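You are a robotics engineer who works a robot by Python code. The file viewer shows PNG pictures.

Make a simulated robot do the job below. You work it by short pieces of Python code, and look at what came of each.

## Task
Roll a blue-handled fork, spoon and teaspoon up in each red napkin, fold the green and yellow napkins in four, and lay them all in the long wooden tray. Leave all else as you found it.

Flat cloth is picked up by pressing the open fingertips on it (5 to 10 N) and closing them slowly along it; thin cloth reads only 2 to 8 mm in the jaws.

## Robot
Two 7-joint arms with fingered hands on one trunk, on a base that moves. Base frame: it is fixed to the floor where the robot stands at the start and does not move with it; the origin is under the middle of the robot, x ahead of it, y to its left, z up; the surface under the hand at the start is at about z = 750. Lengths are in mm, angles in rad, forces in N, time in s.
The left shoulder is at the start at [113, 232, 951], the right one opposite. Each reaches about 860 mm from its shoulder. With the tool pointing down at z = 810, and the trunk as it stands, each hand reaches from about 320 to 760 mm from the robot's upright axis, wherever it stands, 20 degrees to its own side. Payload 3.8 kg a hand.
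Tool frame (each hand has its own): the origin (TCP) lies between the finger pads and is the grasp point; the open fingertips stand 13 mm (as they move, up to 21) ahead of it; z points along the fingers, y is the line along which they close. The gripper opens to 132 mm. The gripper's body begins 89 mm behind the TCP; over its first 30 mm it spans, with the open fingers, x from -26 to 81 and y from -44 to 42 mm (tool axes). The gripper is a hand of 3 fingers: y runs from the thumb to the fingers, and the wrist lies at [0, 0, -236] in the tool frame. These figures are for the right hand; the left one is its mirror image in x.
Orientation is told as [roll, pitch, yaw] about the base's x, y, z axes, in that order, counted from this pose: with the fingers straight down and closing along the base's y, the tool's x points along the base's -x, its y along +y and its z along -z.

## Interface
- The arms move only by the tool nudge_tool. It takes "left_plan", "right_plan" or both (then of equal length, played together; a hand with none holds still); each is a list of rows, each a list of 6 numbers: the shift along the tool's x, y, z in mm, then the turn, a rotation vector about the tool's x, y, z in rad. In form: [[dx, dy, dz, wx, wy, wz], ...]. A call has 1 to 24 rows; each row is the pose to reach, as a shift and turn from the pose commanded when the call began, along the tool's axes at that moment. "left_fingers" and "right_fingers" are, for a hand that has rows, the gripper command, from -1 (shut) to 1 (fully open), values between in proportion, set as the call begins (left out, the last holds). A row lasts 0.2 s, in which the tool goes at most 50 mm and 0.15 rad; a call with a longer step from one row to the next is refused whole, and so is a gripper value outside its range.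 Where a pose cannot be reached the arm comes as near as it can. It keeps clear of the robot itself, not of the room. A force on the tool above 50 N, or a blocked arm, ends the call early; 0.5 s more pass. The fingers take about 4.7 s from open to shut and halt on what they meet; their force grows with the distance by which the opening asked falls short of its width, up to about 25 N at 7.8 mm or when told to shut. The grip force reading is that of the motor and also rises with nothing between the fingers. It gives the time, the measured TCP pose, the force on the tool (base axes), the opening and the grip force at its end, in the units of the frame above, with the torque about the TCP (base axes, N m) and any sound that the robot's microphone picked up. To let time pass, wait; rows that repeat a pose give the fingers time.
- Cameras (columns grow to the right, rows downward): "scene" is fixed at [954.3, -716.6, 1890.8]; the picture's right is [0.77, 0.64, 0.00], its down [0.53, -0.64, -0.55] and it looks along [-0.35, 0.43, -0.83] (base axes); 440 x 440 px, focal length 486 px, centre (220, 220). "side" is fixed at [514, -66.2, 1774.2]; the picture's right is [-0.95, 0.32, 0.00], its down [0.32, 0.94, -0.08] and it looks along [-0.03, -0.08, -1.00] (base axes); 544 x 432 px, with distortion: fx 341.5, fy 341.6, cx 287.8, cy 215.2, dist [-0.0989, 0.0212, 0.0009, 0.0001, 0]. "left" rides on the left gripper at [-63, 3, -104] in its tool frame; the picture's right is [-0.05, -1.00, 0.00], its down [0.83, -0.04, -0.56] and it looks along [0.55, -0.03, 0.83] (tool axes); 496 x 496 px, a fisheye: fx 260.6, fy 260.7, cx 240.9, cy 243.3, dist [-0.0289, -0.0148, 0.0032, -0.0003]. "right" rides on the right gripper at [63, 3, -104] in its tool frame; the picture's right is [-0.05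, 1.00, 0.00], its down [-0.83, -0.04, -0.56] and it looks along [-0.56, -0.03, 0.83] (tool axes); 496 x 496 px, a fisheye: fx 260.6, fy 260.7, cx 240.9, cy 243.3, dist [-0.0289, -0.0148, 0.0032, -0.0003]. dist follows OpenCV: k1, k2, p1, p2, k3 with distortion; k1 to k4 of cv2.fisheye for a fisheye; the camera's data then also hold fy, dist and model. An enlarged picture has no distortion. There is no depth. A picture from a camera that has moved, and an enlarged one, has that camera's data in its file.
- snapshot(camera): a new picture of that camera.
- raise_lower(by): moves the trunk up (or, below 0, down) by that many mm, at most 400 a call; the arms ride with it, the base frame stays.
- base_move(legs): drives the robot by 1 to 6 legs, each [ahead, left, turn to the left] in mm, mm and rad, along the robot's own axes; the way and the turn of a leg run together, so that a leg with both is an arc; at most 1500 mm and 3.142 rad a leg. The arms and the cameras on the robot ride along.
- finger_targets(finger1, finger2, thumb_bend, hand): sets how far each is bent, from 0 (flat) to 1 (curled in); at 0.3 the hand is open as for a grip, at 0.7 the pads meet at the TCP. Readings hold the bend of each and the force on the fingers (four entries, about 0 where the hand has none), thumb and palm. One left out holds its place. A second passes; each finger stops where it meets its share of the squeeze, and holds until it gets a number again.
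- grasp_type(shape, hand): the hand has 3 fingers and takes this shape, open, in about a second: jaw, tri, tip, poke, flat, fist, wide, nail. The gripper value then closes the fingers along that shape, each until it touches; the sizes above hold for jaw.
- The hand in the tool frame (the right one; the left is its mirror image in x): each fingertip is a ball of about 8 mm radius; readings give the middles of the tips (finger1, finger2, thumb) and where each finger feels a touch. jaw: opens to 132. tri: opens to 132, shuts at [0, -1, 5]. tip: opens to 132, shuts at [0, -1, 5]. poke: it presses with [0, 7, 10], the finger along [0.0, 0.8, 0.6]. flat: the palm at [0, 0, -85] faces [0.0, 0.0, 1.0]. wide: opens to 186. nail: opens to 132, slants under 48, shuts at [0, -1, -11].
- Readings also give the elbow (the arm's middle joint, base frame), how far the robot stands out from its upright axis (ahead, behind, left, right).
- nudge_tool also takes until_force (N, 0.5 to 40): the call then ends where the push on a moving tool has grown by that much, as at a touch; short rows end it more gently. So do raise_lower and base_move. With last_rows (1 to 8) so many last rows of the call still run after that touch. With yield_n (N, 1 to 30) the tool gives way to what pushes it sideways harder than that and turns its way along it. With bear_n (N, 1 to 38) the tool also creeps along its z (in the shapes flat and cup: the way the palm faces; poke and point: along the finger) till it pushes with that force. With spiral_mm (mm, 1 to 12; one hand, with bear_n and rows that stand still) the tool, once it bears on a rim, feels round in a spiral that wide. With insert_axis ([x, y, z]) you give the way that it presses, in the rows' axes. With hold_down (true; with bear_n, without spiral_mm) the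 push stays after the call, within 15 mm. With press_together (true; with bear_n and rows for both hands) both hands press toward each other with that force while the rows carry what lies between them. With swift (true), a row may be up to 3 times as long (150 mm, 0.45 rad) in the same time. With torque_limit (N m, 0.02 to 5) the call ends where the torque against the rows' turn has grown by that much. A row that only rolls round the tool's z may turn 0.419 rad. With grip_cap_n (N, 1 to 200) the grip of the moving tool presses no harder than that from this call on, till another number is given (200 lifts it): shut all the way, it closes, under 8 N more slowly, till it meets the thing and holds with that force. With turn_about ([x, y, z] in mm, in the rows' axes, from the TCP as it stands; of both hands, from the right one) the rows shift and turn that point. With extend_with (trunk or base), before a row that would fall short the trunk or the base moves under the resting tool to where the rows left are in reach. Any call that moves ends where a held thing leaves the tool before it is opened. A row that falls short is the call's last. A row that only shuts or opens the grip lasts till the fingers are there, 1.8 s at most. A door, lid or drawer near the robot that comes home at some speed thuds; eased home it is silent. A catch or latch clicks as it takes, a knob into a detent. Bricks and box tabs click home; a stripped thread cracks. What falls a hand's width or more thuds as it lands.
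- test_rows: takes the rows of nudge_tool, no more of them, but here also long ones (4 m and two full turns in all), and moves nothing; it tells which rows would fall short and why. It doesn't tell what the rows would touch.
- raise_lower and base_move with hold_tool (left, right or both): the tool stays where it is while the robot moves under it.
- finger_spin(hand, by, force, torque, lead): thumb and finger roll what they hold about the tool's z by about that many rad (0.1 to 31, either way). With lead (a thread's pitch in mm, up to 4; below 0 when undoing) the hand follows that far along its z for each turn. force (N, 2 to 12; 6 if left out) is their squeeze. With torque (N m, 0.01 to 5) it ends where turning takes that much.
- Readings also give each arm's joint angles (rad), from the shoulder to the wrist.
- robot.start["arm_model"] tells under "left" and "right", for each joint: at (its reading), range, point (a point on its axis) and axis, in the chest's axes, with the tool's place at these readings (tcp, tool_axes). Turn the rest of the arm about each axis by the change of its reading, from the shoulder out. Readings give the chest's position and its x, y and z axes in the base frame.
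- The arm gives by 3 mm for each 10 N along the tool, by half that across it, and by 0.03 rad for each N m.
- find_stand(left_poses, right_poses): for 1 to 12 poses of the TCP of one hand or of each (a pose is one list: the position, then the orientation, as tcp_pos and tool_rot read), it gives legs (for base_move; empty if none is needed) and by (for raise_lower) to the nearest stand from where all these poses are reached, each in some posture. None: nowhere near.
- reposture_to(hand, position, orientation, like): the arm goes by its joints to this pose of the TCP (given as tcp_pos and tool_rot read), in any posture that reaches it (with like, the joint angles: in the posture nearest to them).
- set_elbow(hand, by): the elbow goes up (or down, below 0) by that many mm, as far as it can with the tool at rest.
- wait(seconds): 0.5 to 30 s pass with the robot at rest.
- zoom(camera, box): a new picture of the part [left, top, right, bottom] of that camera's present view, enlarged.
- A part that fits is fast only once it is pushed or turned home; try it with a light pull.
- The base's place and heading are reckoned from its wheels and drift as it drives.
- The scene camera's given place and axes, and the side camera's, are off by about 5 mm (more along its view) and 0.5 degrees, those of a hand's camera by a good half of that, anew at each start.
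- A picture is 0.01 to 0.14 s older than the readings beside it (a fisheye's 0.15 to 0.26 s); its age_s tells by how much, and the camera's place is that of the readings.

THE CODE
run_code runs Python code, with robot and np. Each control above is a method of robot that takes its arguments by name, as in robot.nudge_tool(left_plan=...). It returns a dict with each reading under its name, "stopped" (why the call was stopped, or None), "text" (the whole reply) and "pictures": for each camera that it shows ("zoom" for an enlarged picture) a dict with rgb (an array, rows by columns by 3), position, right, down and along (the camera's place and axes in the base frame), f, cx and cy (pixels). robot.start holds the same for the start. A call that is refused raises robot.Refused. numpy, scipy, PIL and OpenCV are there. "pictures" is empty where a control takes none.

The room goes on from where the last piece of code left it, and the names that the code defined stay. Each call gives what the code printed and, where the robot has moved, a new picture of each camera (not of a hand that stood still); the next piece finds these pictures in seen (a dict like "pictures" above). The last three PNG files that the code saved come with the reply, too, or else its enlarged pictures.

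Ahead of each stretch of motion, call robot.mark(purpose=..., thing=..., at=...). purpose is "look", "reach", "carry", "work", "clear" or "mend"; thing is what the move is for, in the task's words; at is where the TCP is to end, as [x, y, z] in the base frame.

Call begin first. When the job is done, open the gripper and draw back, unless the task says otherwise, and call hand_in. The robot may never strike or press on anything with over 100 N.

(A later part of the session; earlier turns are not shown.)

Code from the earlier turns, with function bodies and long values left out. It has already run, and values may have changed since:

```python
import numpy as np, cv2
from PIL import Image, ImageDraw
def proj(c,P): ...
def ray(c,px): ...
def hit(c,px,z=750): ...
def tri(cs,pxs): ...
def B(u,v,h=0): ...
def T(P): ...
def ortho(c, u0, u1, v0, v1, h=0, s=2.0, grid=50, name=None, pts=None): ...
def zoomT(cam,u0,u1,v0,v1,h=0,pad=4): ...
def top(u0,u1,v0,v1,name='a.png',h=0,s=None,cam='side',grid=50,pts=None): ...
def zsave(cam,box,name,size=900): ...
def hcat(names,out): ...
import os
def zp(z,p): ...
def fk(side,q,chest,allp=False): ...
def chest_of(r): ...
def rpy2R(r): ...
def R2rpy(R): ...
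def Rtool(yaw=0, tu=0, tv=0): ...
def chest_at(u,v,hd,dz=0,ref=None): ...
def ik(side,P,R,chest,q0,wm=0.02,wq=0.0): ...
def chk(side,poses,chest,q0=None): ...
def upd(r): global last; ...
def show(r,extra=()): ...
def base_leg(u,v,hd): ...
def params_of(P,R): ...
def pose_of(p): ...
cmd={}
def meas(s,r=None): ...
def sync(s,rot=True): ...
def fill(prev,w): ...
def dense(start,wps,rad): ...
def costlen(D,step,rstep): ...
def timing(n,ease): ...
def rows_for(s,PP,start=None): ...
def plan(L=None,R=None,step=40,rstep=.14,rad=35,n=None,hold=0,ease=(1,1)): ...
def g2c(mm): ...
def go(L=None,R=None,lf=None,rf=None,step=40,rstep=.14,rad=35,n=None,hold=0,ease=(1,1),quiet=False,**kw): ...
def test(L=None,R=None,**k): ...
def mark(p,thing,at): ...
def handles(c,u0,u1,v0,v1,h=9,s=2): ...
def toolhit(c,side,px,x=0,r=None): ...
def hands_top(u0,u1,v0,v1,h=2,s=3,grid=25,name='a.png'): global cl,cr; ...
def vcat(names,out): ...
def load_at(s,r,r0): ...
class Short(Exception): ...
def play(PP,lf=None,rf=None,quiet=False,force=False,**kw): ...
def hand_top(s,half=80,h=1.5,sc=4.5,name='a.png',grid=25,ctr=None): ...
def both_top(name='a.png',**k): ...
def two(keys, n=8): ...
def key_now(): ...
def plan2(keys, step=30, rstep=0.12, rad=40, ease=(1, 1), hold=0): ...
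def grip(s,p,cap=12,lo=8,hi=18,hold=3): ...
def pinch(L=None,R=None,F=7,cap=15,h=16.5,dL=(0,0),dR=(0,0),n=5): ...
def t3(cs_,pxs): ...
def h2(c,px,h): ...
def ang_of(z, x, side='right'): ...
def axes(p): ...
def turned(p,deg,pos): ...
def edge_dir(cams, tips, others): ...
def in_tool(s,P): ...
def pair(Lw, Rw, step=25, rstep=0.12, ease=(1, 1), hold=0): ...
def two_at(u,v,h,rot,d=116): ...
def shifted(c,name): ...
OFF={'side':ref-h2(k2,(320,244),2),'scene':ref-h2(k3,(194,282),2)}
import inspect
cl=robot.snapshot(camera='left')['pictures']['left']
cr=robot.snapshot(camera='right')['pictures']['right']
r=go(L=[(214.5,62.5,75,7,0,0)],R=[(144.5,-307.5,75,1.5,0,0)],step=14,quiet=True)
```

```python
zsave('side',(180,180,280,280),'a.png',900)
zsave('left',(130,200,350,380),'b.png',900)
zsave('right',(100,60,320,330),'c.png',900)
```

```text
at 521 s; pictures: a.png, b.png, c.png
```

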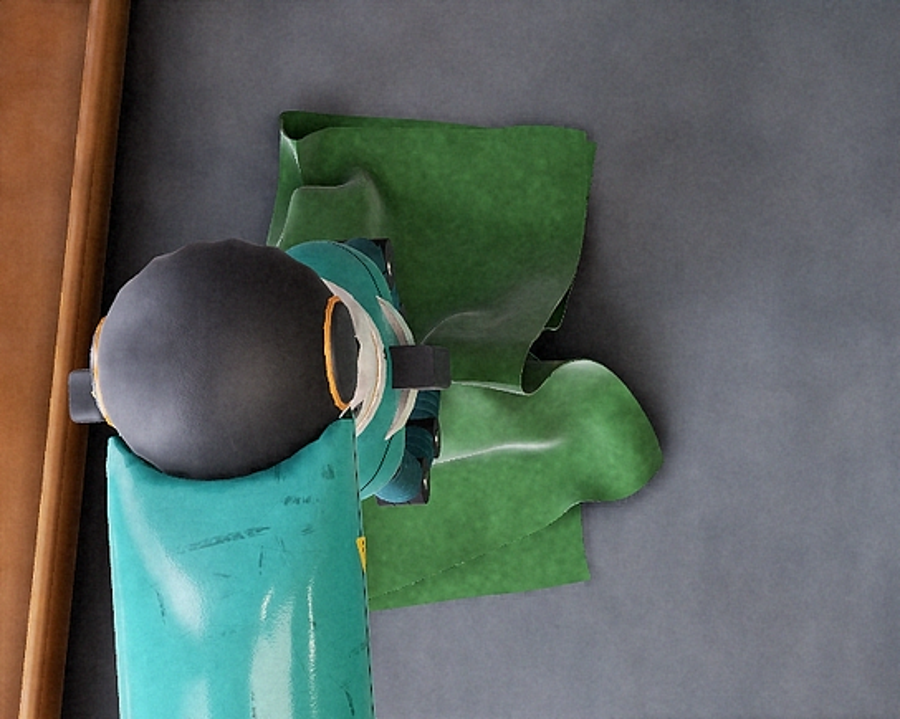

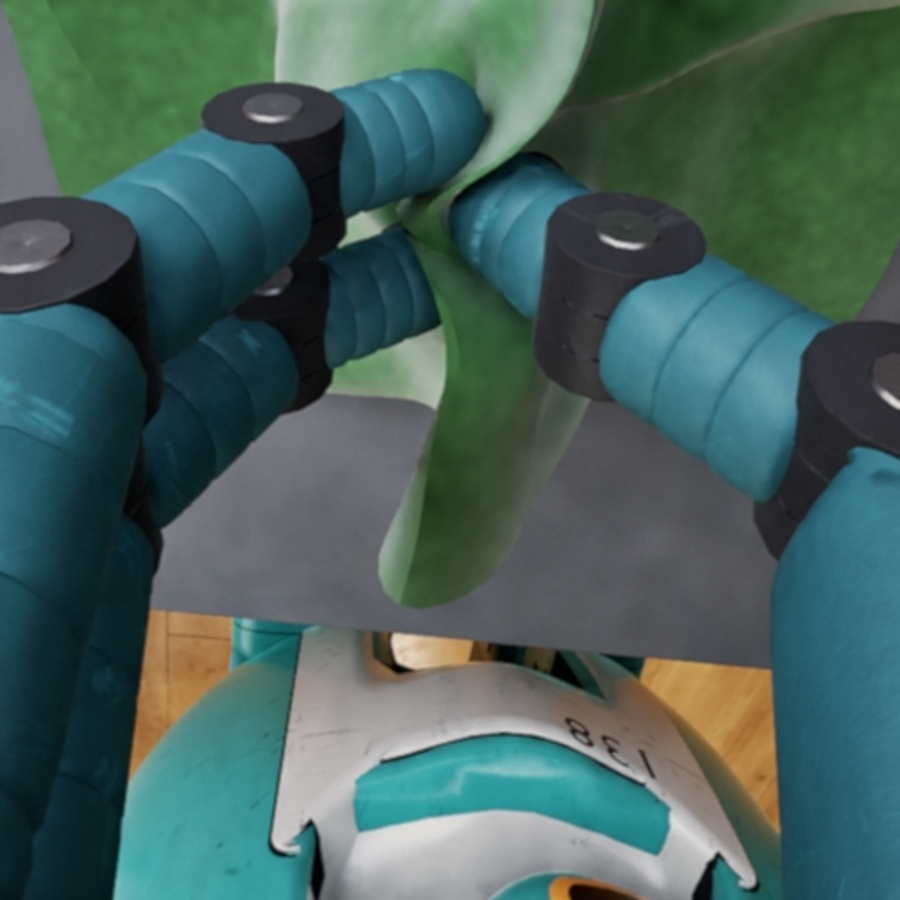

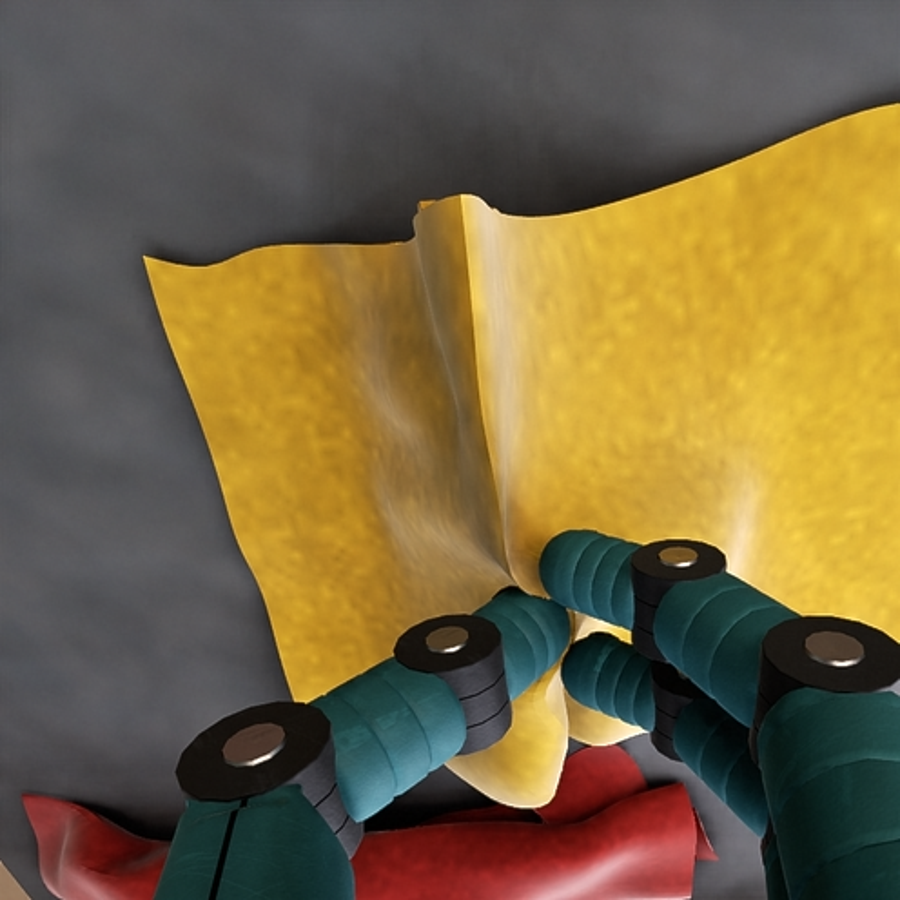

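```python
r=go(L=[(214.5,62.5,195,7,0,0)],R=[(144.5,-307.5,195,1.5,0,0)],step=20,quiet=True)
show(r)
zsave('scene',(60,210,340,360),'a.png',1100)
zsave('side',(170,50,330,300),'b.png',1100)
```

```text
t=523.3 stopped: None
  left T [214.4  62.5 194.1] z [0.0, 0.0, -1.0] y [-0.12, 0.99, 0.0] F [0.1, -0.2, 0.7] open 2.4 grip 15.7 ff [0.1, 0.0, 0.0, 0.0, 0.0, 0.1]
  right T [ 144.3 -308.2  194.5] z [-0.0, -0.0, -1.0] y [-0.03, 1.0, 0.0] F [-0.6, 0.1, -1.0] open 2.2 grip 15.6 ff [0.0, 0.1, 0.0, 0.0, 0.0, 0.0]
  | left joints allow a turn about the tool's z of: [2.967, -3.142]
  | right joints allow a turn about the tool's z of: [3.491, -2.443]
at 524 s; pictures: scene, right, left, side, a.png, b.png
```

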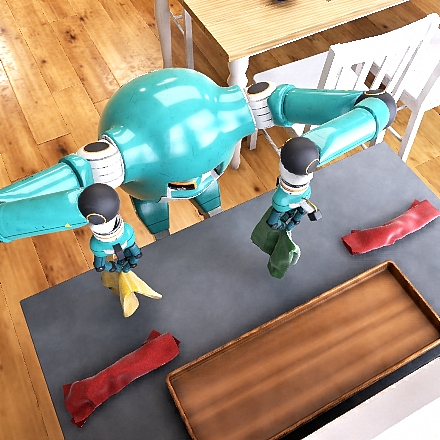

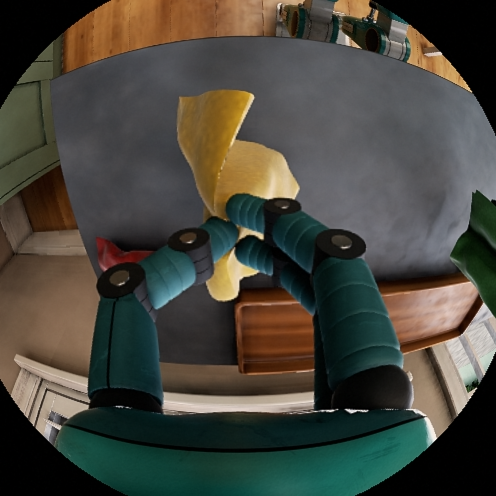

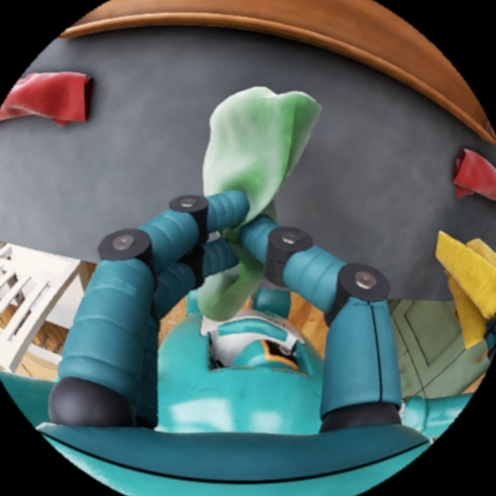

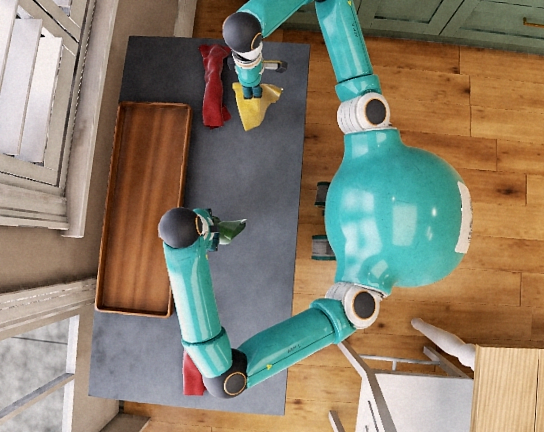

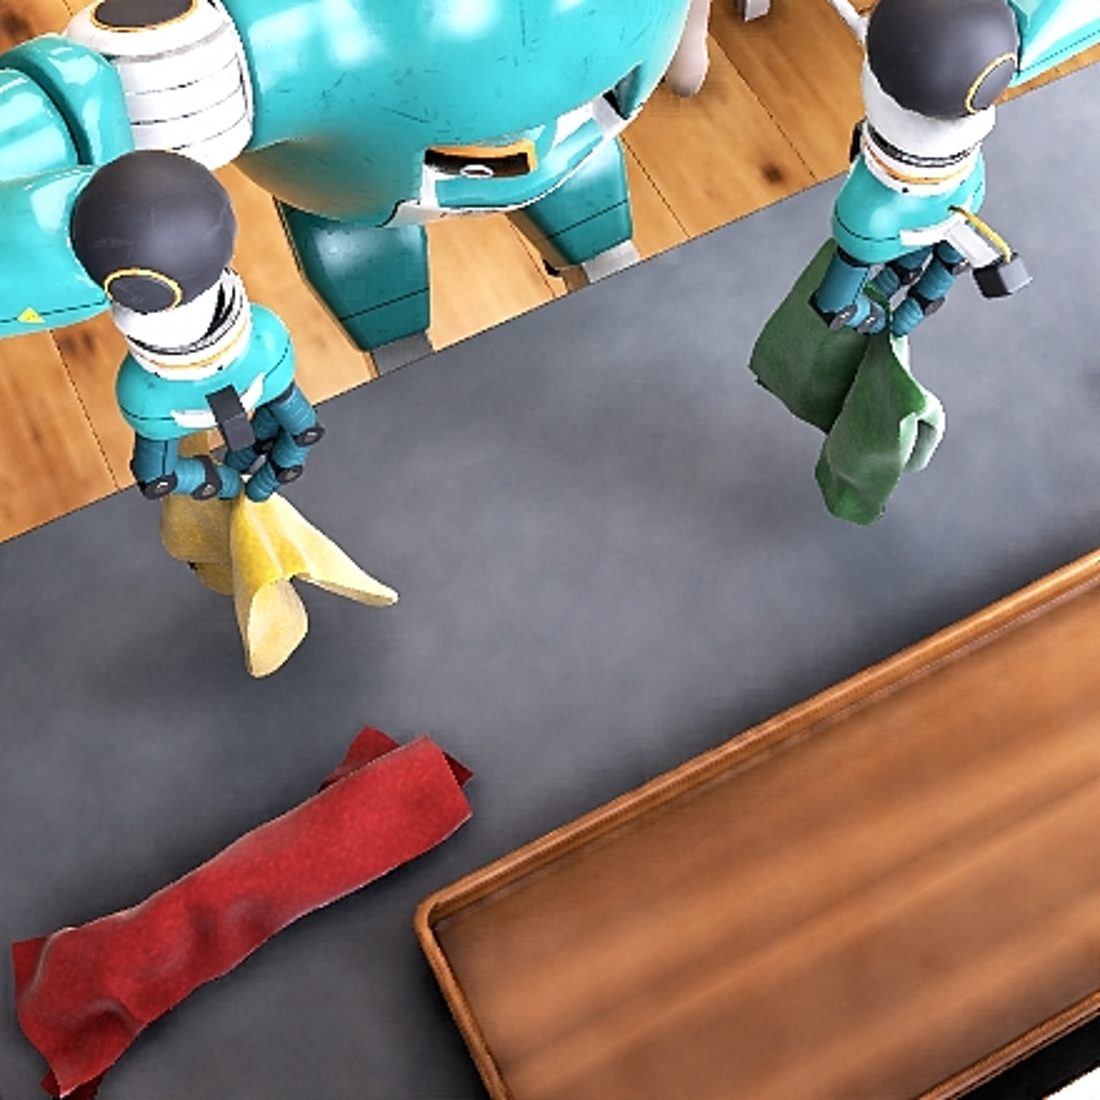

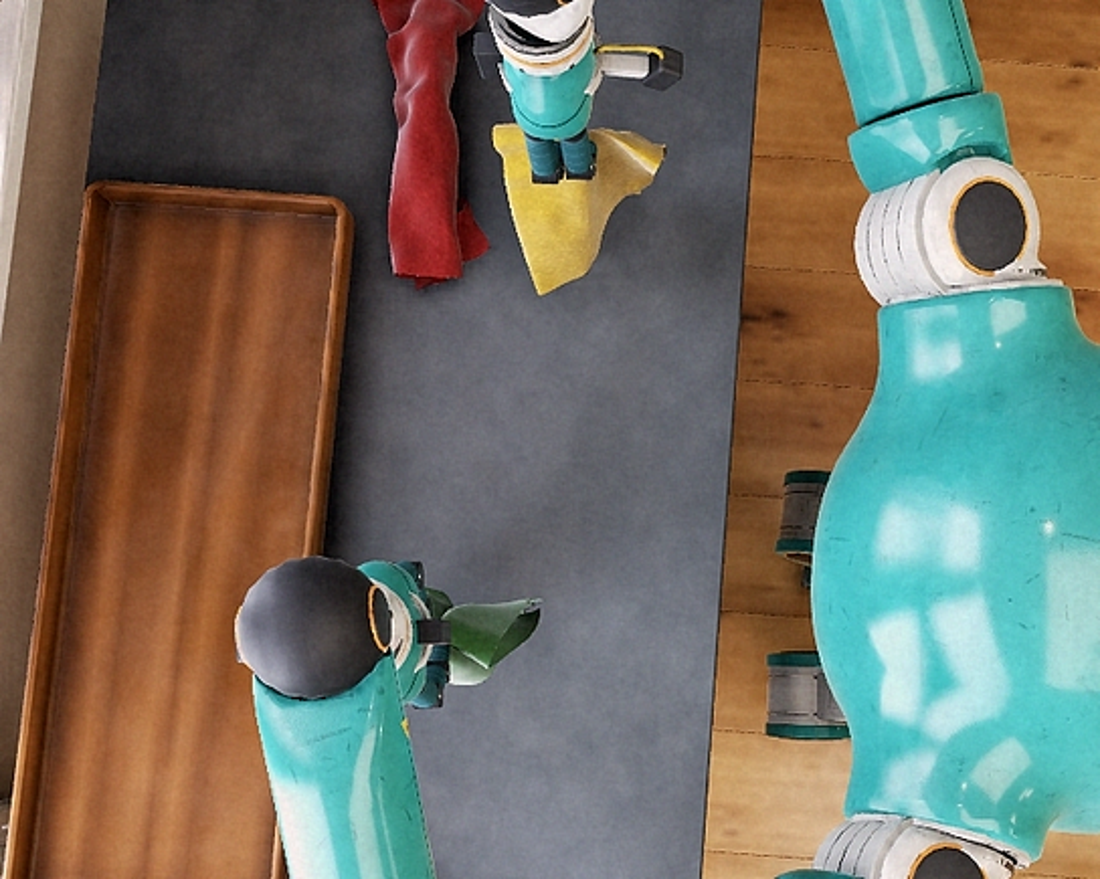

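```python
zsave('scene',(235,200,320,285),'a.png',850)
zsave('scene',(85,245,170,330),'b.png',850)
zsave('left',(380,200,496,370),'t1.png',600)
zsave('right',(390,170,496,320),'t2.png',600)
a=Image.open('t1.png').convert('RGB');b=Image.open('t2.png').convert('RGB')
im=Image.new('RGB',(a.width+b.width,max(a.height,b.height)));im.paste(a,(0,0));im.paste(b,(a.width,0));os.remove('t1.png');os.remove('t2.png');im.save('c.png')
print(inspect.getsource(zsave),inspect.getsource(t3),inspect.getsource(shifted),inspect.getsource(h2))
```

```text
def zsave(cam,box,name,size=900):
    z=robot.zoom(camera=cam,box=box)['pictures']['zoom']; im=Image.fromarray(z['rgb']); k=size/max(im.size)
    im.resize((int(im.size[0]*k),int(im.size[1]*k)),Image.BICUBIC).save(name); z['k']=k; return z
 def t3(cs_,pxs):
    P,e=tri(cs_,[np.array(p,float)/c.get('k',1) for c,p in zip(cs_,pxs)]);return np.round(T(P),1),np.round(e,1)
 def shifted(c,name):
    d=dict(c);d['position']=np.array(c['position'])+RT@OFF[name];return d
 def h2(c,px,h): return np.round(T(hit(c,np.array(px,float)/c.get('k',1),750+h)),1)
at 525 s; pictures: a.png, b.png, c.png
```

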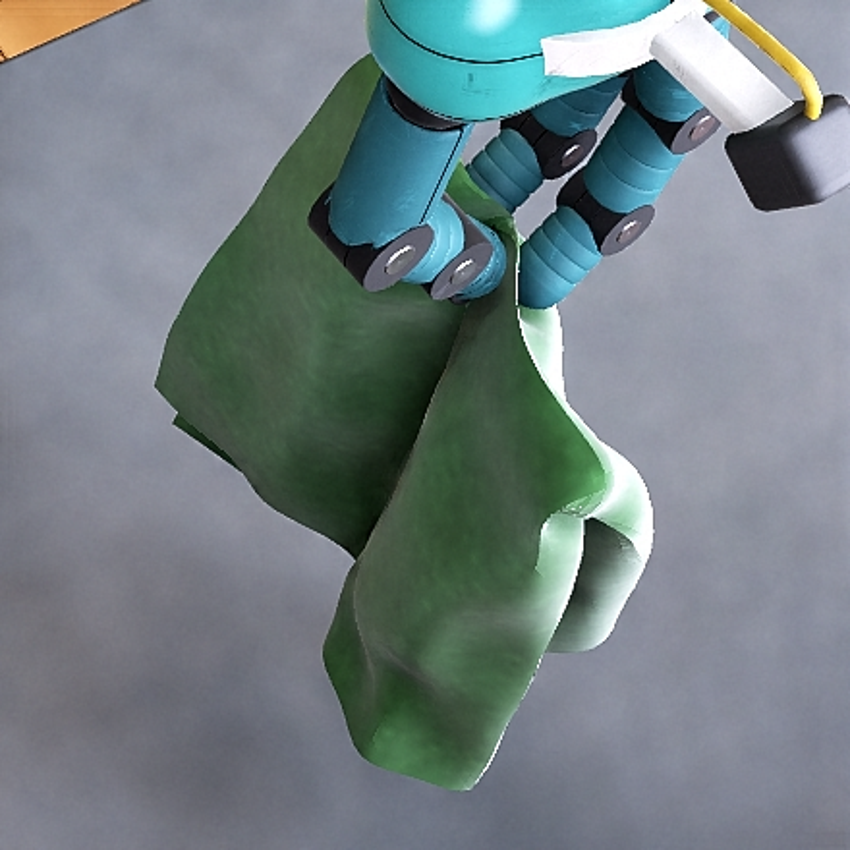

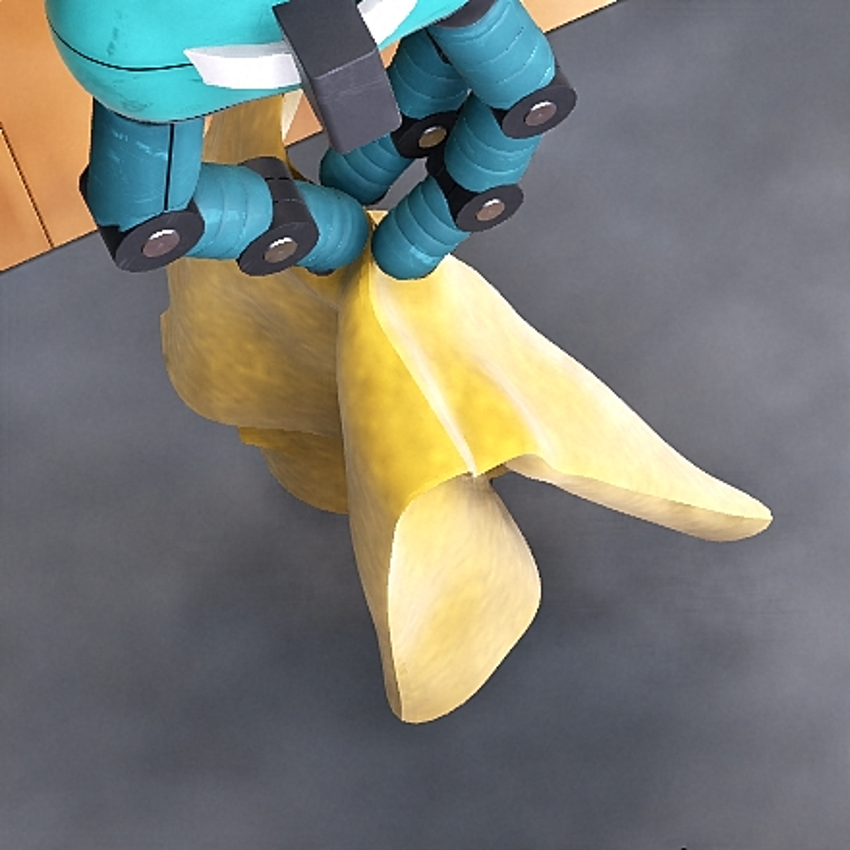

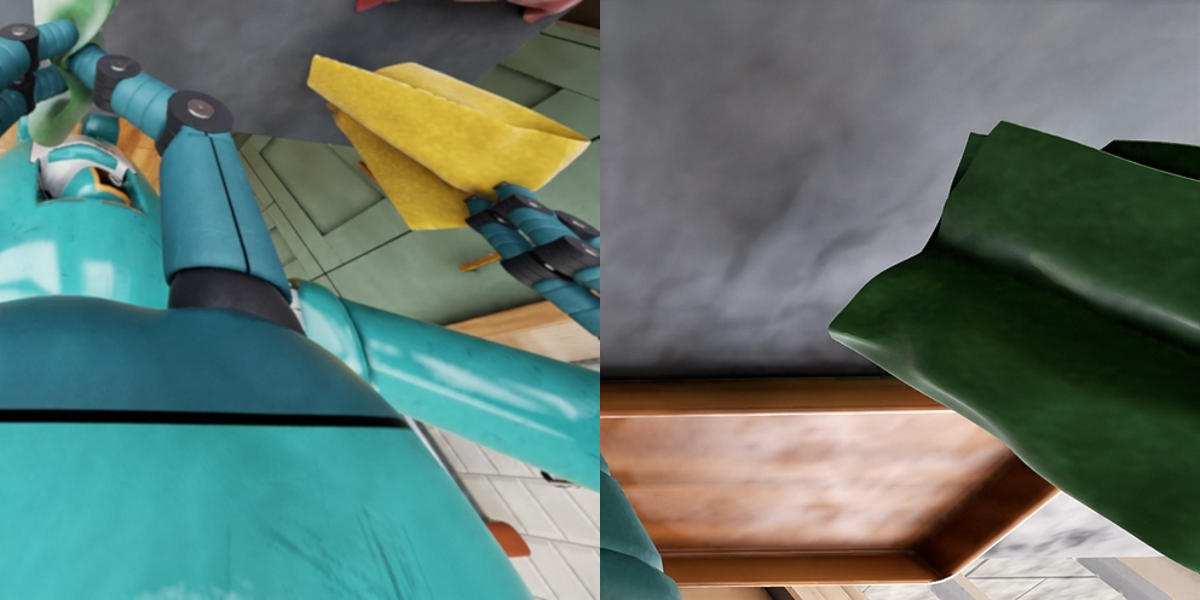

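```python
def panel(specs,name,size=600):
    cs=[];ims=[]
    for cam,box in specs:
        c=zsave(cam,box,'t1.png',size)
        if cam in OFF: c=shifted(c,cam)
        cs.append(c);ims.append(Image.open('t1.png').convert('RGB').copy());os.remove('t1.png')
    im=Image.new('RGB',(size*len(ims),size))
    for i,a in enumerate(ims): im.paste(a,(i*size,0))
    im.save(name);return cs
cY=panel([('scene',(85,245,170,330)),('side',(215,65,295,145)),('left',(410,220,496,360))],'a.png')
cG=panel([('scene',(235,200,320,285)),('side',(185,195,265,275)),('right',(420,170,496,320))],'b.png')
cH=panel([('right',(140,70,340,320)),('left',(160,70,360,340))],'c.png',700)
```

```text
at 525 s; pictures: a.png, b.png, c.png
```

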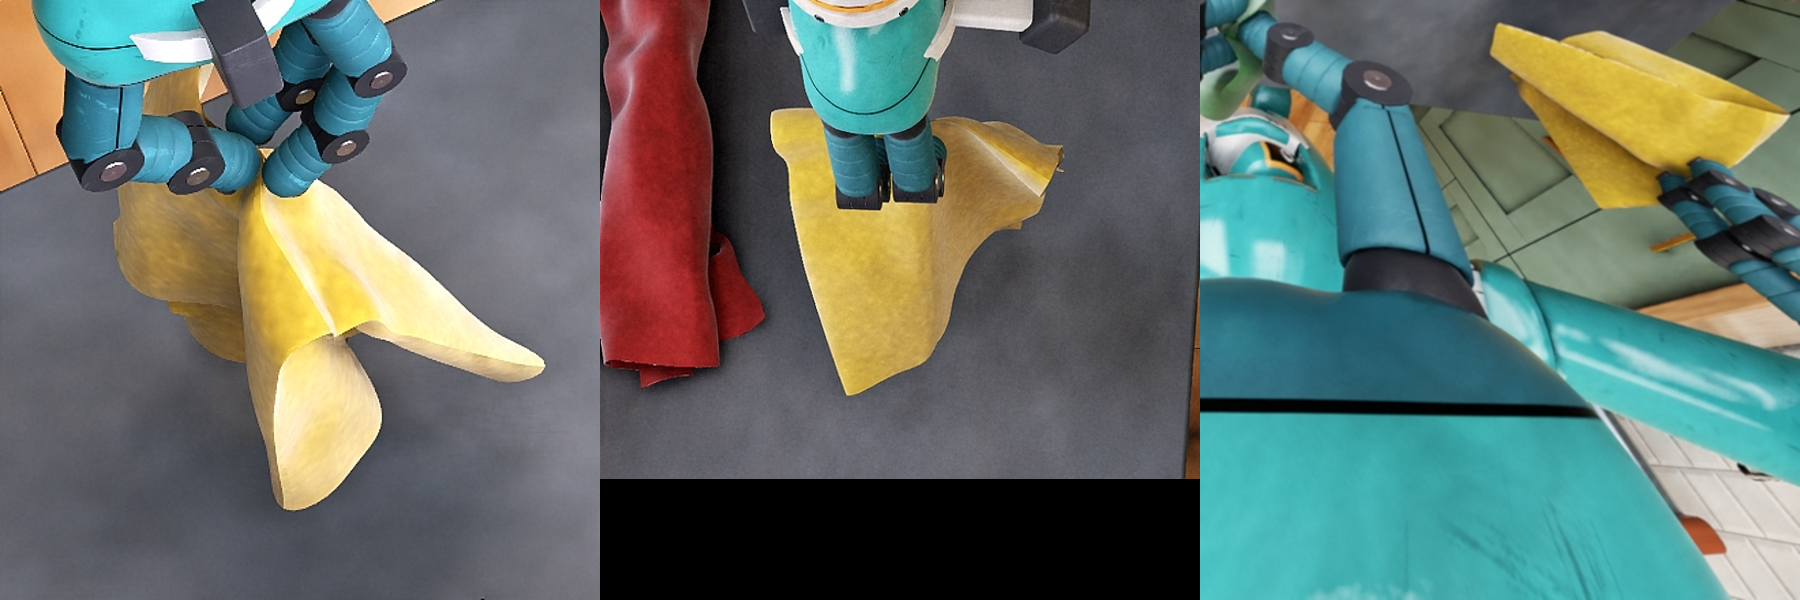

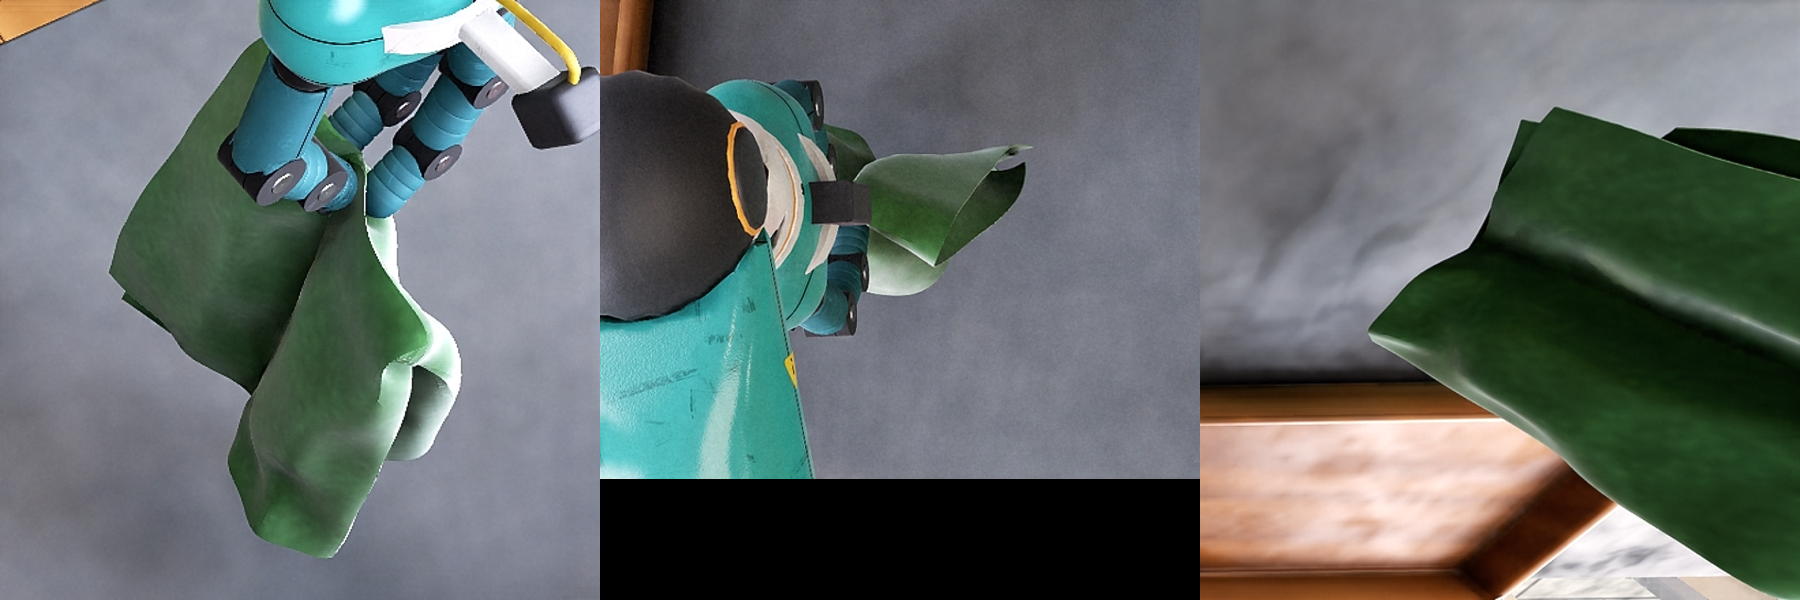

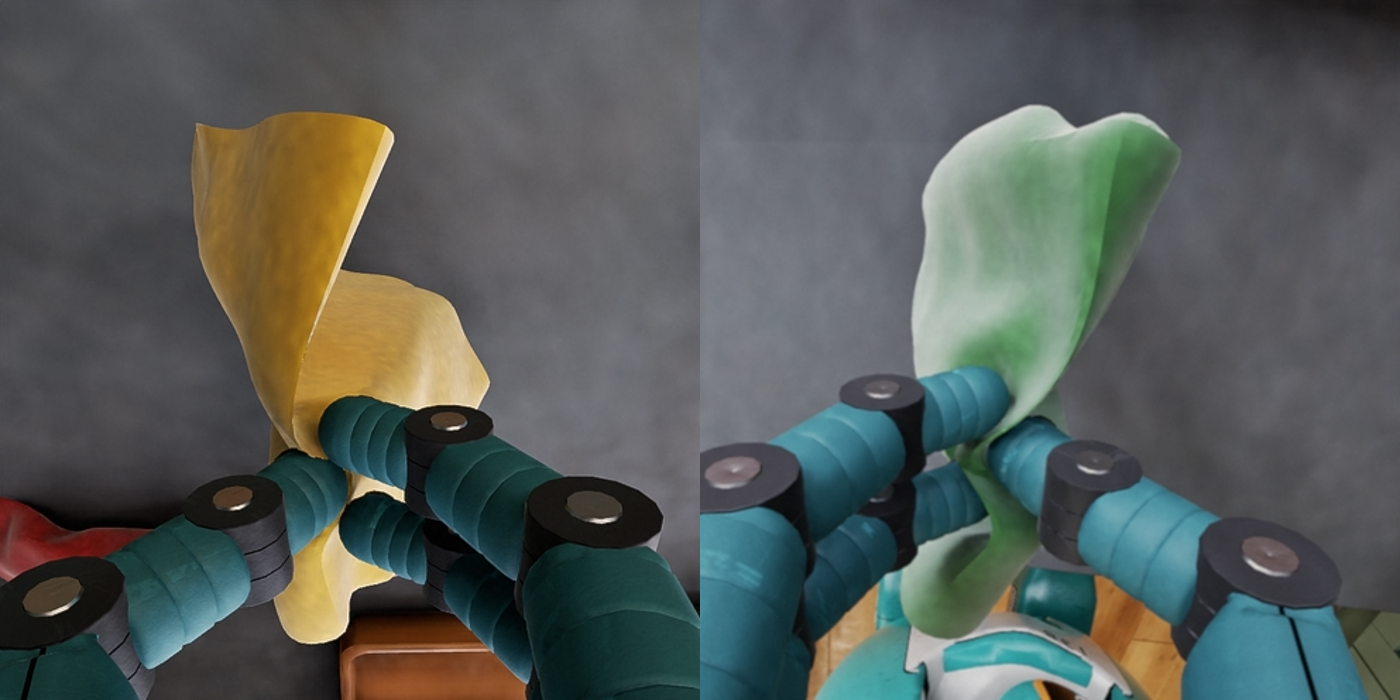

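```python
mR=meas('right')[:3];mL=meas('left')[:3]
def rel(cs,px,m):
    p,e=t3(cs,px);return np.round(p-m),e
print('Y flared corner',rel(cY,[(545,366),(250,395),(300,24)],mR))
print('Y far ridge end',rel([cY[0],cY[2]],[(333,335),(590,114)],mR))
print('Y near ridge end',rel([cY[1],cY[2],cH[0]],[(440,196),(400,208),(392,130)],mR))
print('Y near thumb corner',rel([cY[1],cH[0]],[(462,150),(197,124)],mR))
print('Y far thumb corner',rel([cY[0],cY[2]],[(290,510),(400,32)],mR))
print('Y cone near corner',rel([cY[1],cY[2]],[(335,355),(292,55)],mR))
print('G thumb near corner',rel([cG[0],cG[2]],[(110,272),(357,108)],mL))
print('G thumb near corner b',rel([cG[0],cG[1]],[(110,272),(430,147)],mL))
print('G thumb far corner',rel([cG[0],cG[2]],[(255,535),(168,330)],mL),rel([cG[0],cG[2]],[(230,465),(168,330)],mL),rel([cG[0],cG[2]],[(330,557),(168,330)],mL))
print('G valley',rel([cG[0],cG[2]],[(252,392),(272,245)],mL))
```

```text
Y flared corner (array([  35.,   61., -156.]), array([0.5, 1.1, 1. ]))
Y far ridge end (array([ 60.,  -6., -15.]), array([0.2, 0.2]))
Y near ridge end (array([-64.,  10., -11.]), array([2.7, 3. , 4.7]))
Y near thumb corner (array([-66., -43., -86.]), array([3.7, 3.7]))
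Y far thumb corner (array([  50.,  -38., -140.]), array([0.5, 0.5]))
Y cone near corner (array([  -8.,   36., -158.]), array([0.8, 0.8]))
G thumb near corner (array([ -61.,  -46., -126.]), array([4., 4.]))
G thumb near corner b (array([ -64.,  -43., -126.]), array([0.4, 0.4]))
G thumb far corner (array([  53.,  -54., -130.]), array([3.3, 3.3])) (array([  39.,  -61., -115.]), array([13.3, 13.3])) (array([  67.,  -30., -147.]), array([4.1, 4.1]))
G valley (array([   5.,  -26., -133.]), array([6.1, 6.1]))
at 525 s; pictures: none, as the robot has not moved
```

```python
L1=[(330,70,208,4,-4,10),(445,80,205,0,-10,22),(462,95,188,0,-11,25)]
R1=[(290,-390,208,1,-4,8),(420,-445,205,0,-12,18),(462,-430,182,0,-14,20)]
L2=[(462,125,160,0,-10,25),(462,175,115,0,-9,24),(462,225,76,0,-9,21),(462,262,53,0,-9,17),(462,279,46,0,-9,15)]
R2=[(462,-375,168,0,-13,20),(462,-300,140,0,-12,20),(462,-245,92,0,-11,20),(462,-195,52,0,-11,19),(462,-160,33,0,-11,18)]
PP=pair(L1+L2,R1+R2,step=40)
N=len(PP['left']);idx=np.unique(np.linspace(0,N-1,min(N,24)).round().astype(int))
print(N,robot.test_rows(**{s+'_plan':rows_for(s,PP[s][idx]) for s in PP})['text'])
# tray geometry from hand cameras
cl=robot.snapshot(camera='left')['pictures']['left'];cr=robot.snapshot(camera='right')['pictures']['right']
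ortho(shifted(zoomT('side',320,620,-380,360,35),'side'),320,620,-380,360,35,1.6,50,'a.png')
ortho(cr,320,620,-380,360,35,1.6,50,'b.png')
ortho(cl,320,620,-380,360,35,1.6,50,'c.png')
```

```text
19 every row is in reach
left fingertips at the last pose, as now bent (base frame): [[1012.0, -44.0, 791.0], [990.0, -33.0, 789.0], [995.0, -50.0, 795.0]]
right fingertips at the last pose, as now bent (base frame): [[820.0, -443.0, 775.0], [843.0, -449.0, 780.0], [827.0, -456.0, 783.0]]
at 525 s; pictures: scene, side, a.png, b.png, c.png
```

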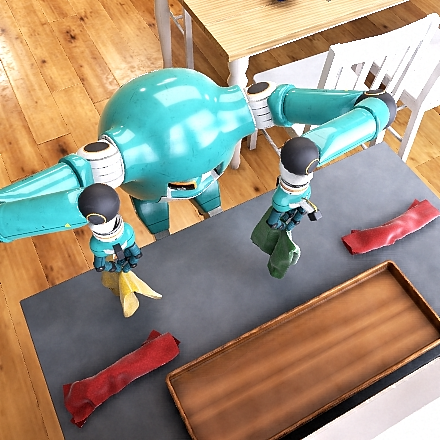

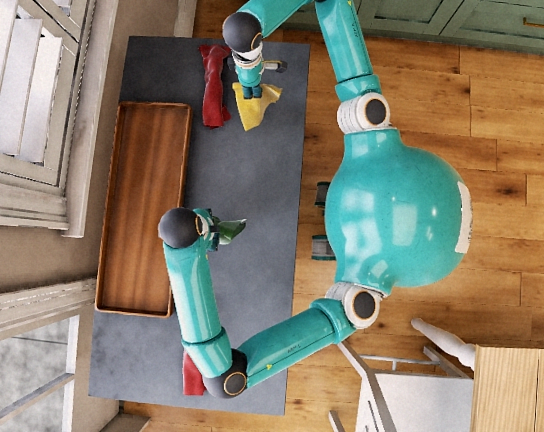

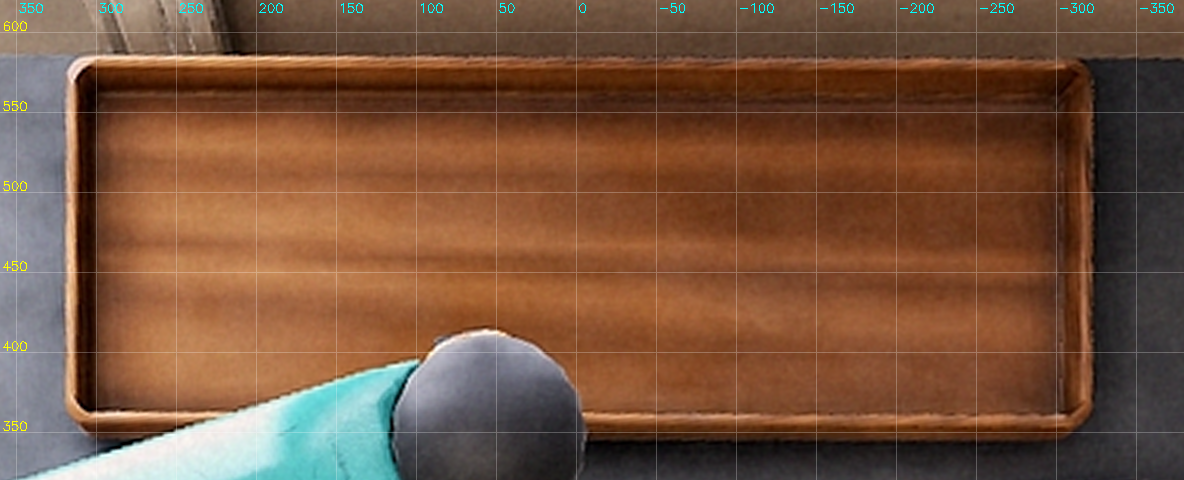

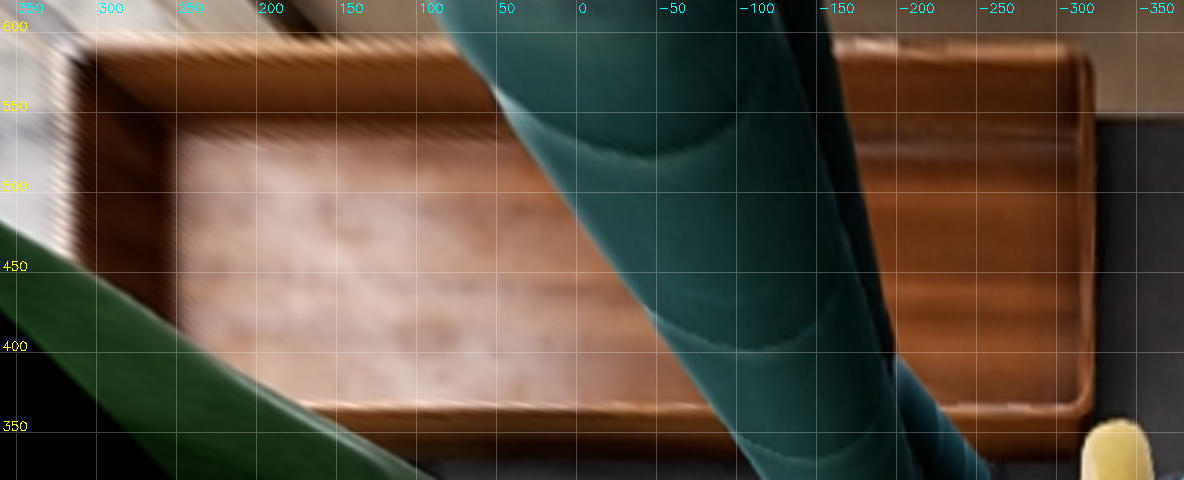

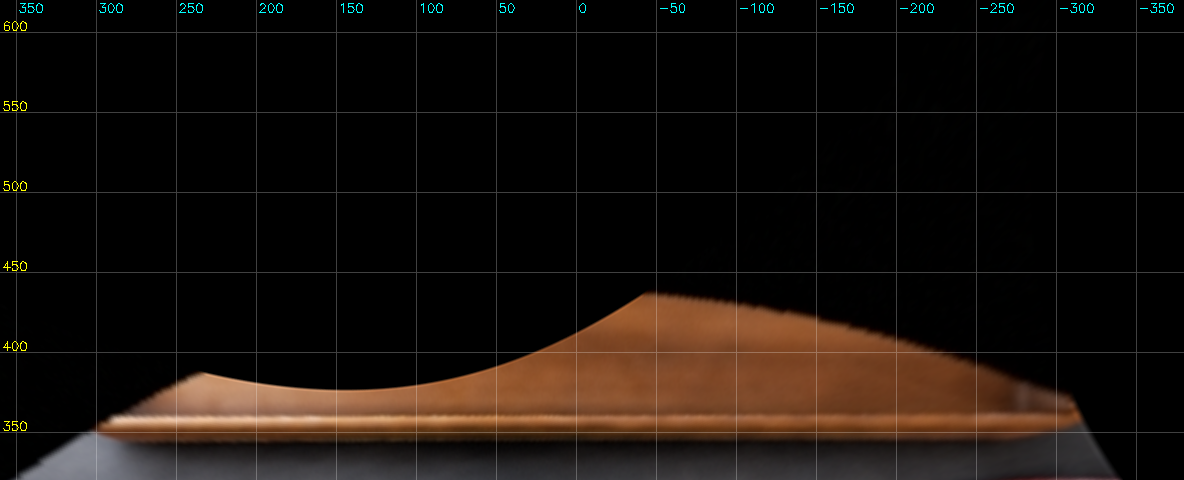

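```python
mark('carry','green and yellow napkins',(462,95,188))
r=play(pair(L1,R1,step=36,rstep=.1),quiet=True)
show(r)
cY=panel([('scene',(70,320,190,440)),('side',(90,20,200,130)),('right',(100,40,400,340))],'a.png')
cG=panel([('scene',(270,250,380,360)),('side',(90,190,200,300)),('left',(100,40,400,340))],'b.png')
```

```text
t=527.6 stopped: None
  left T [461.8  94.2 186.6] z [0.18, -0.42, -0.89] y [0.08, 0.91, -0.41] F [0.0, -1.6, 1.3] open 2.4 grip 15.2 ff [0.0, 0.1, 0.1, 0.0, 0.1, 0.1]
  right T [ 462.3 -430.9  181.3] z [0.22, -0.34, -0.91] y [0.09, 0.94, -0.33] F [-0.7, 0.1, -0.9] open 0.0 grip 14.9 ff [0.0, 0.0, 0.1, 0.0, 0.1, 0.0]
  | left joints allow a turn about the tool's z of: [1.92, -4.189]
  | right joints allow a turn about the tool's z of: [4.363, -1.571]
at 529 s; pictures: scene, right, left, side, a.png, b.png
```

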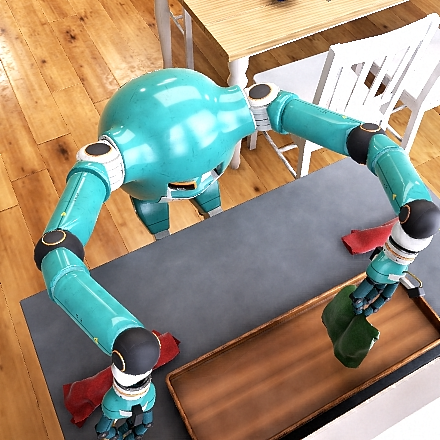

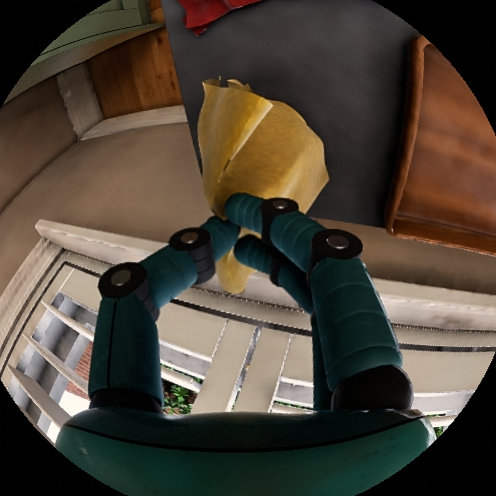

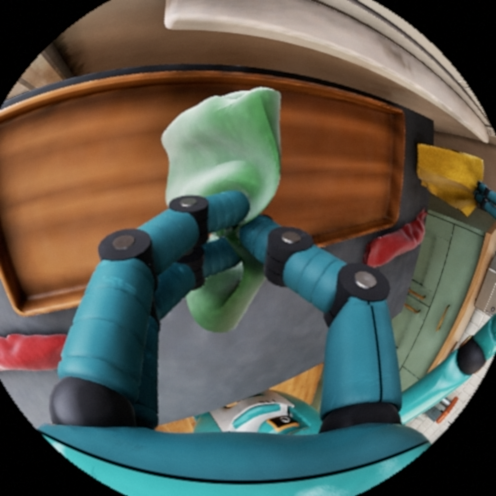

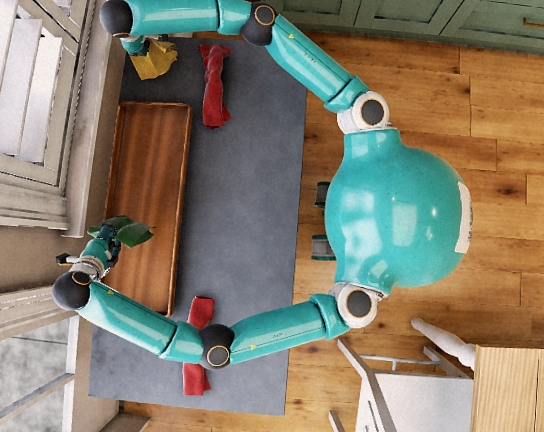

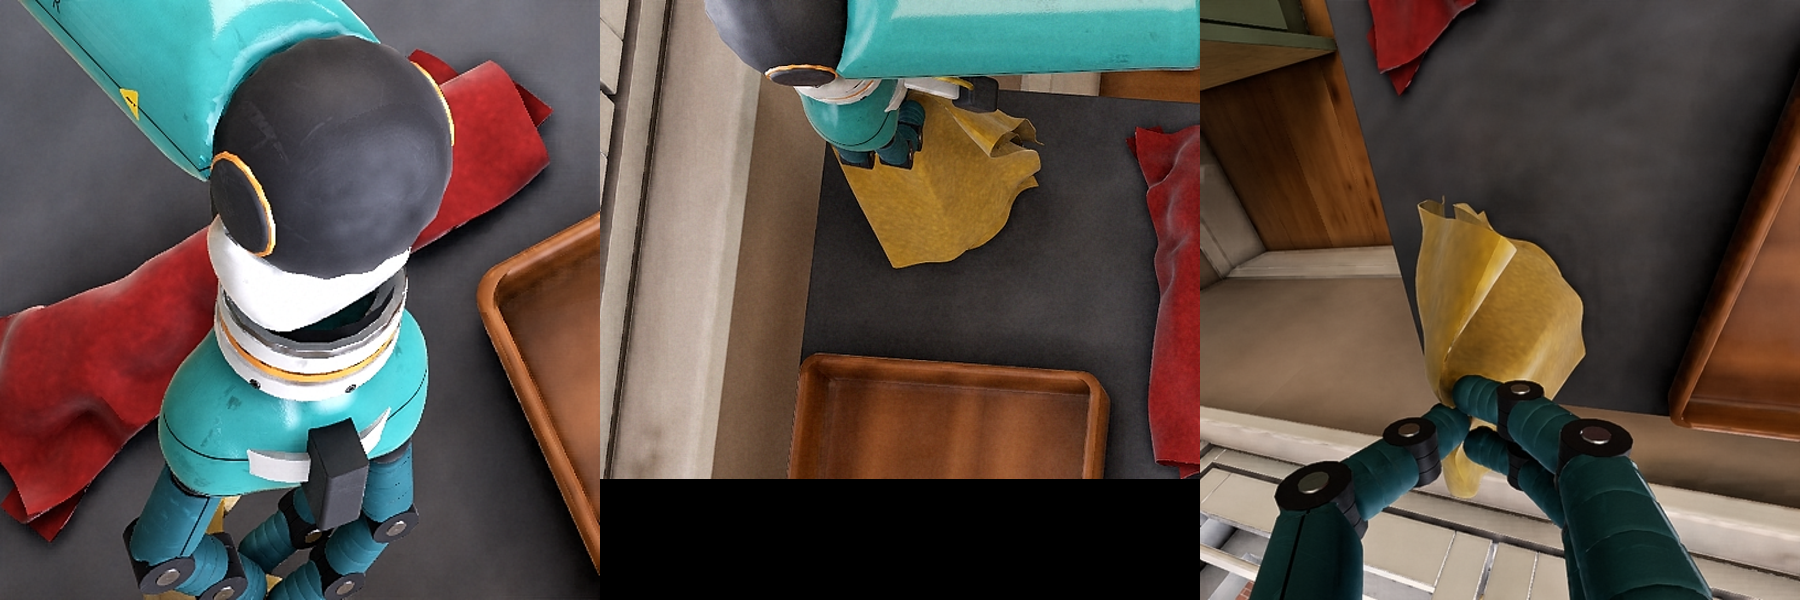

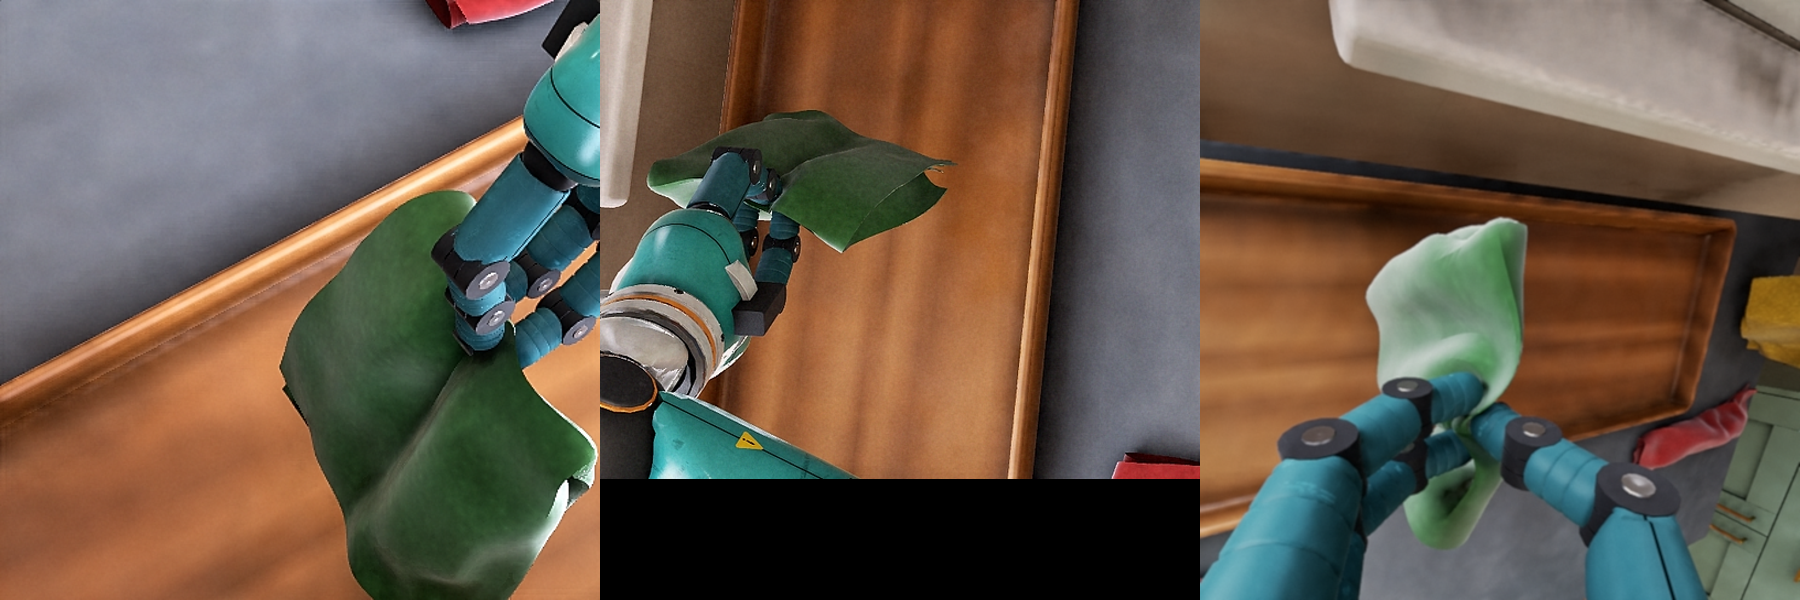

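```python
mark('carry','green and yellow napkins folded in four',(462,279,46))
r=play(pair(L2,R2,step=22,rstep=.1),quiet=True)
show(r)
cY=panel([('scene',(150,330,260,440)),('side',(100,85,200,185)),('right',(0,40,330,370))],'a.png')
cG=panel([('scene',(330,250,440,360)),('side',(85,240,185,340)),('left',(150,40,480,370))],'b.png')
```

```text
t=532.8 stopped: None
  left T [462.2 279.5  45.4] z [0.15, -0.26, -0.95] y [0.04, 0.97, -0.25] F [-0.2, -1.1, 1.2] open 2.4 grip 14.9 ff [0.0, 0.1, 0.0, 0.0, 0.0, 0.1]
  right T [ 462.4 -161.2   32.6] z [0.18, -0.31, -0.93] y [0.06, 0.95, -0.31] F [-0.7, 0.1, -0.4] open 0.0 grip 14.5 ff [0.0, 0.0, 0.1, 0.1, 0.0, 0.0]
  | left joints allow a turn about the tool's z of: [1.571, -4.363]
  | right joints allow a turn about the tool's z of: [3.84, -2.094]
at 533 s; pictures: scene, right, left, side, a.png, b.png
```

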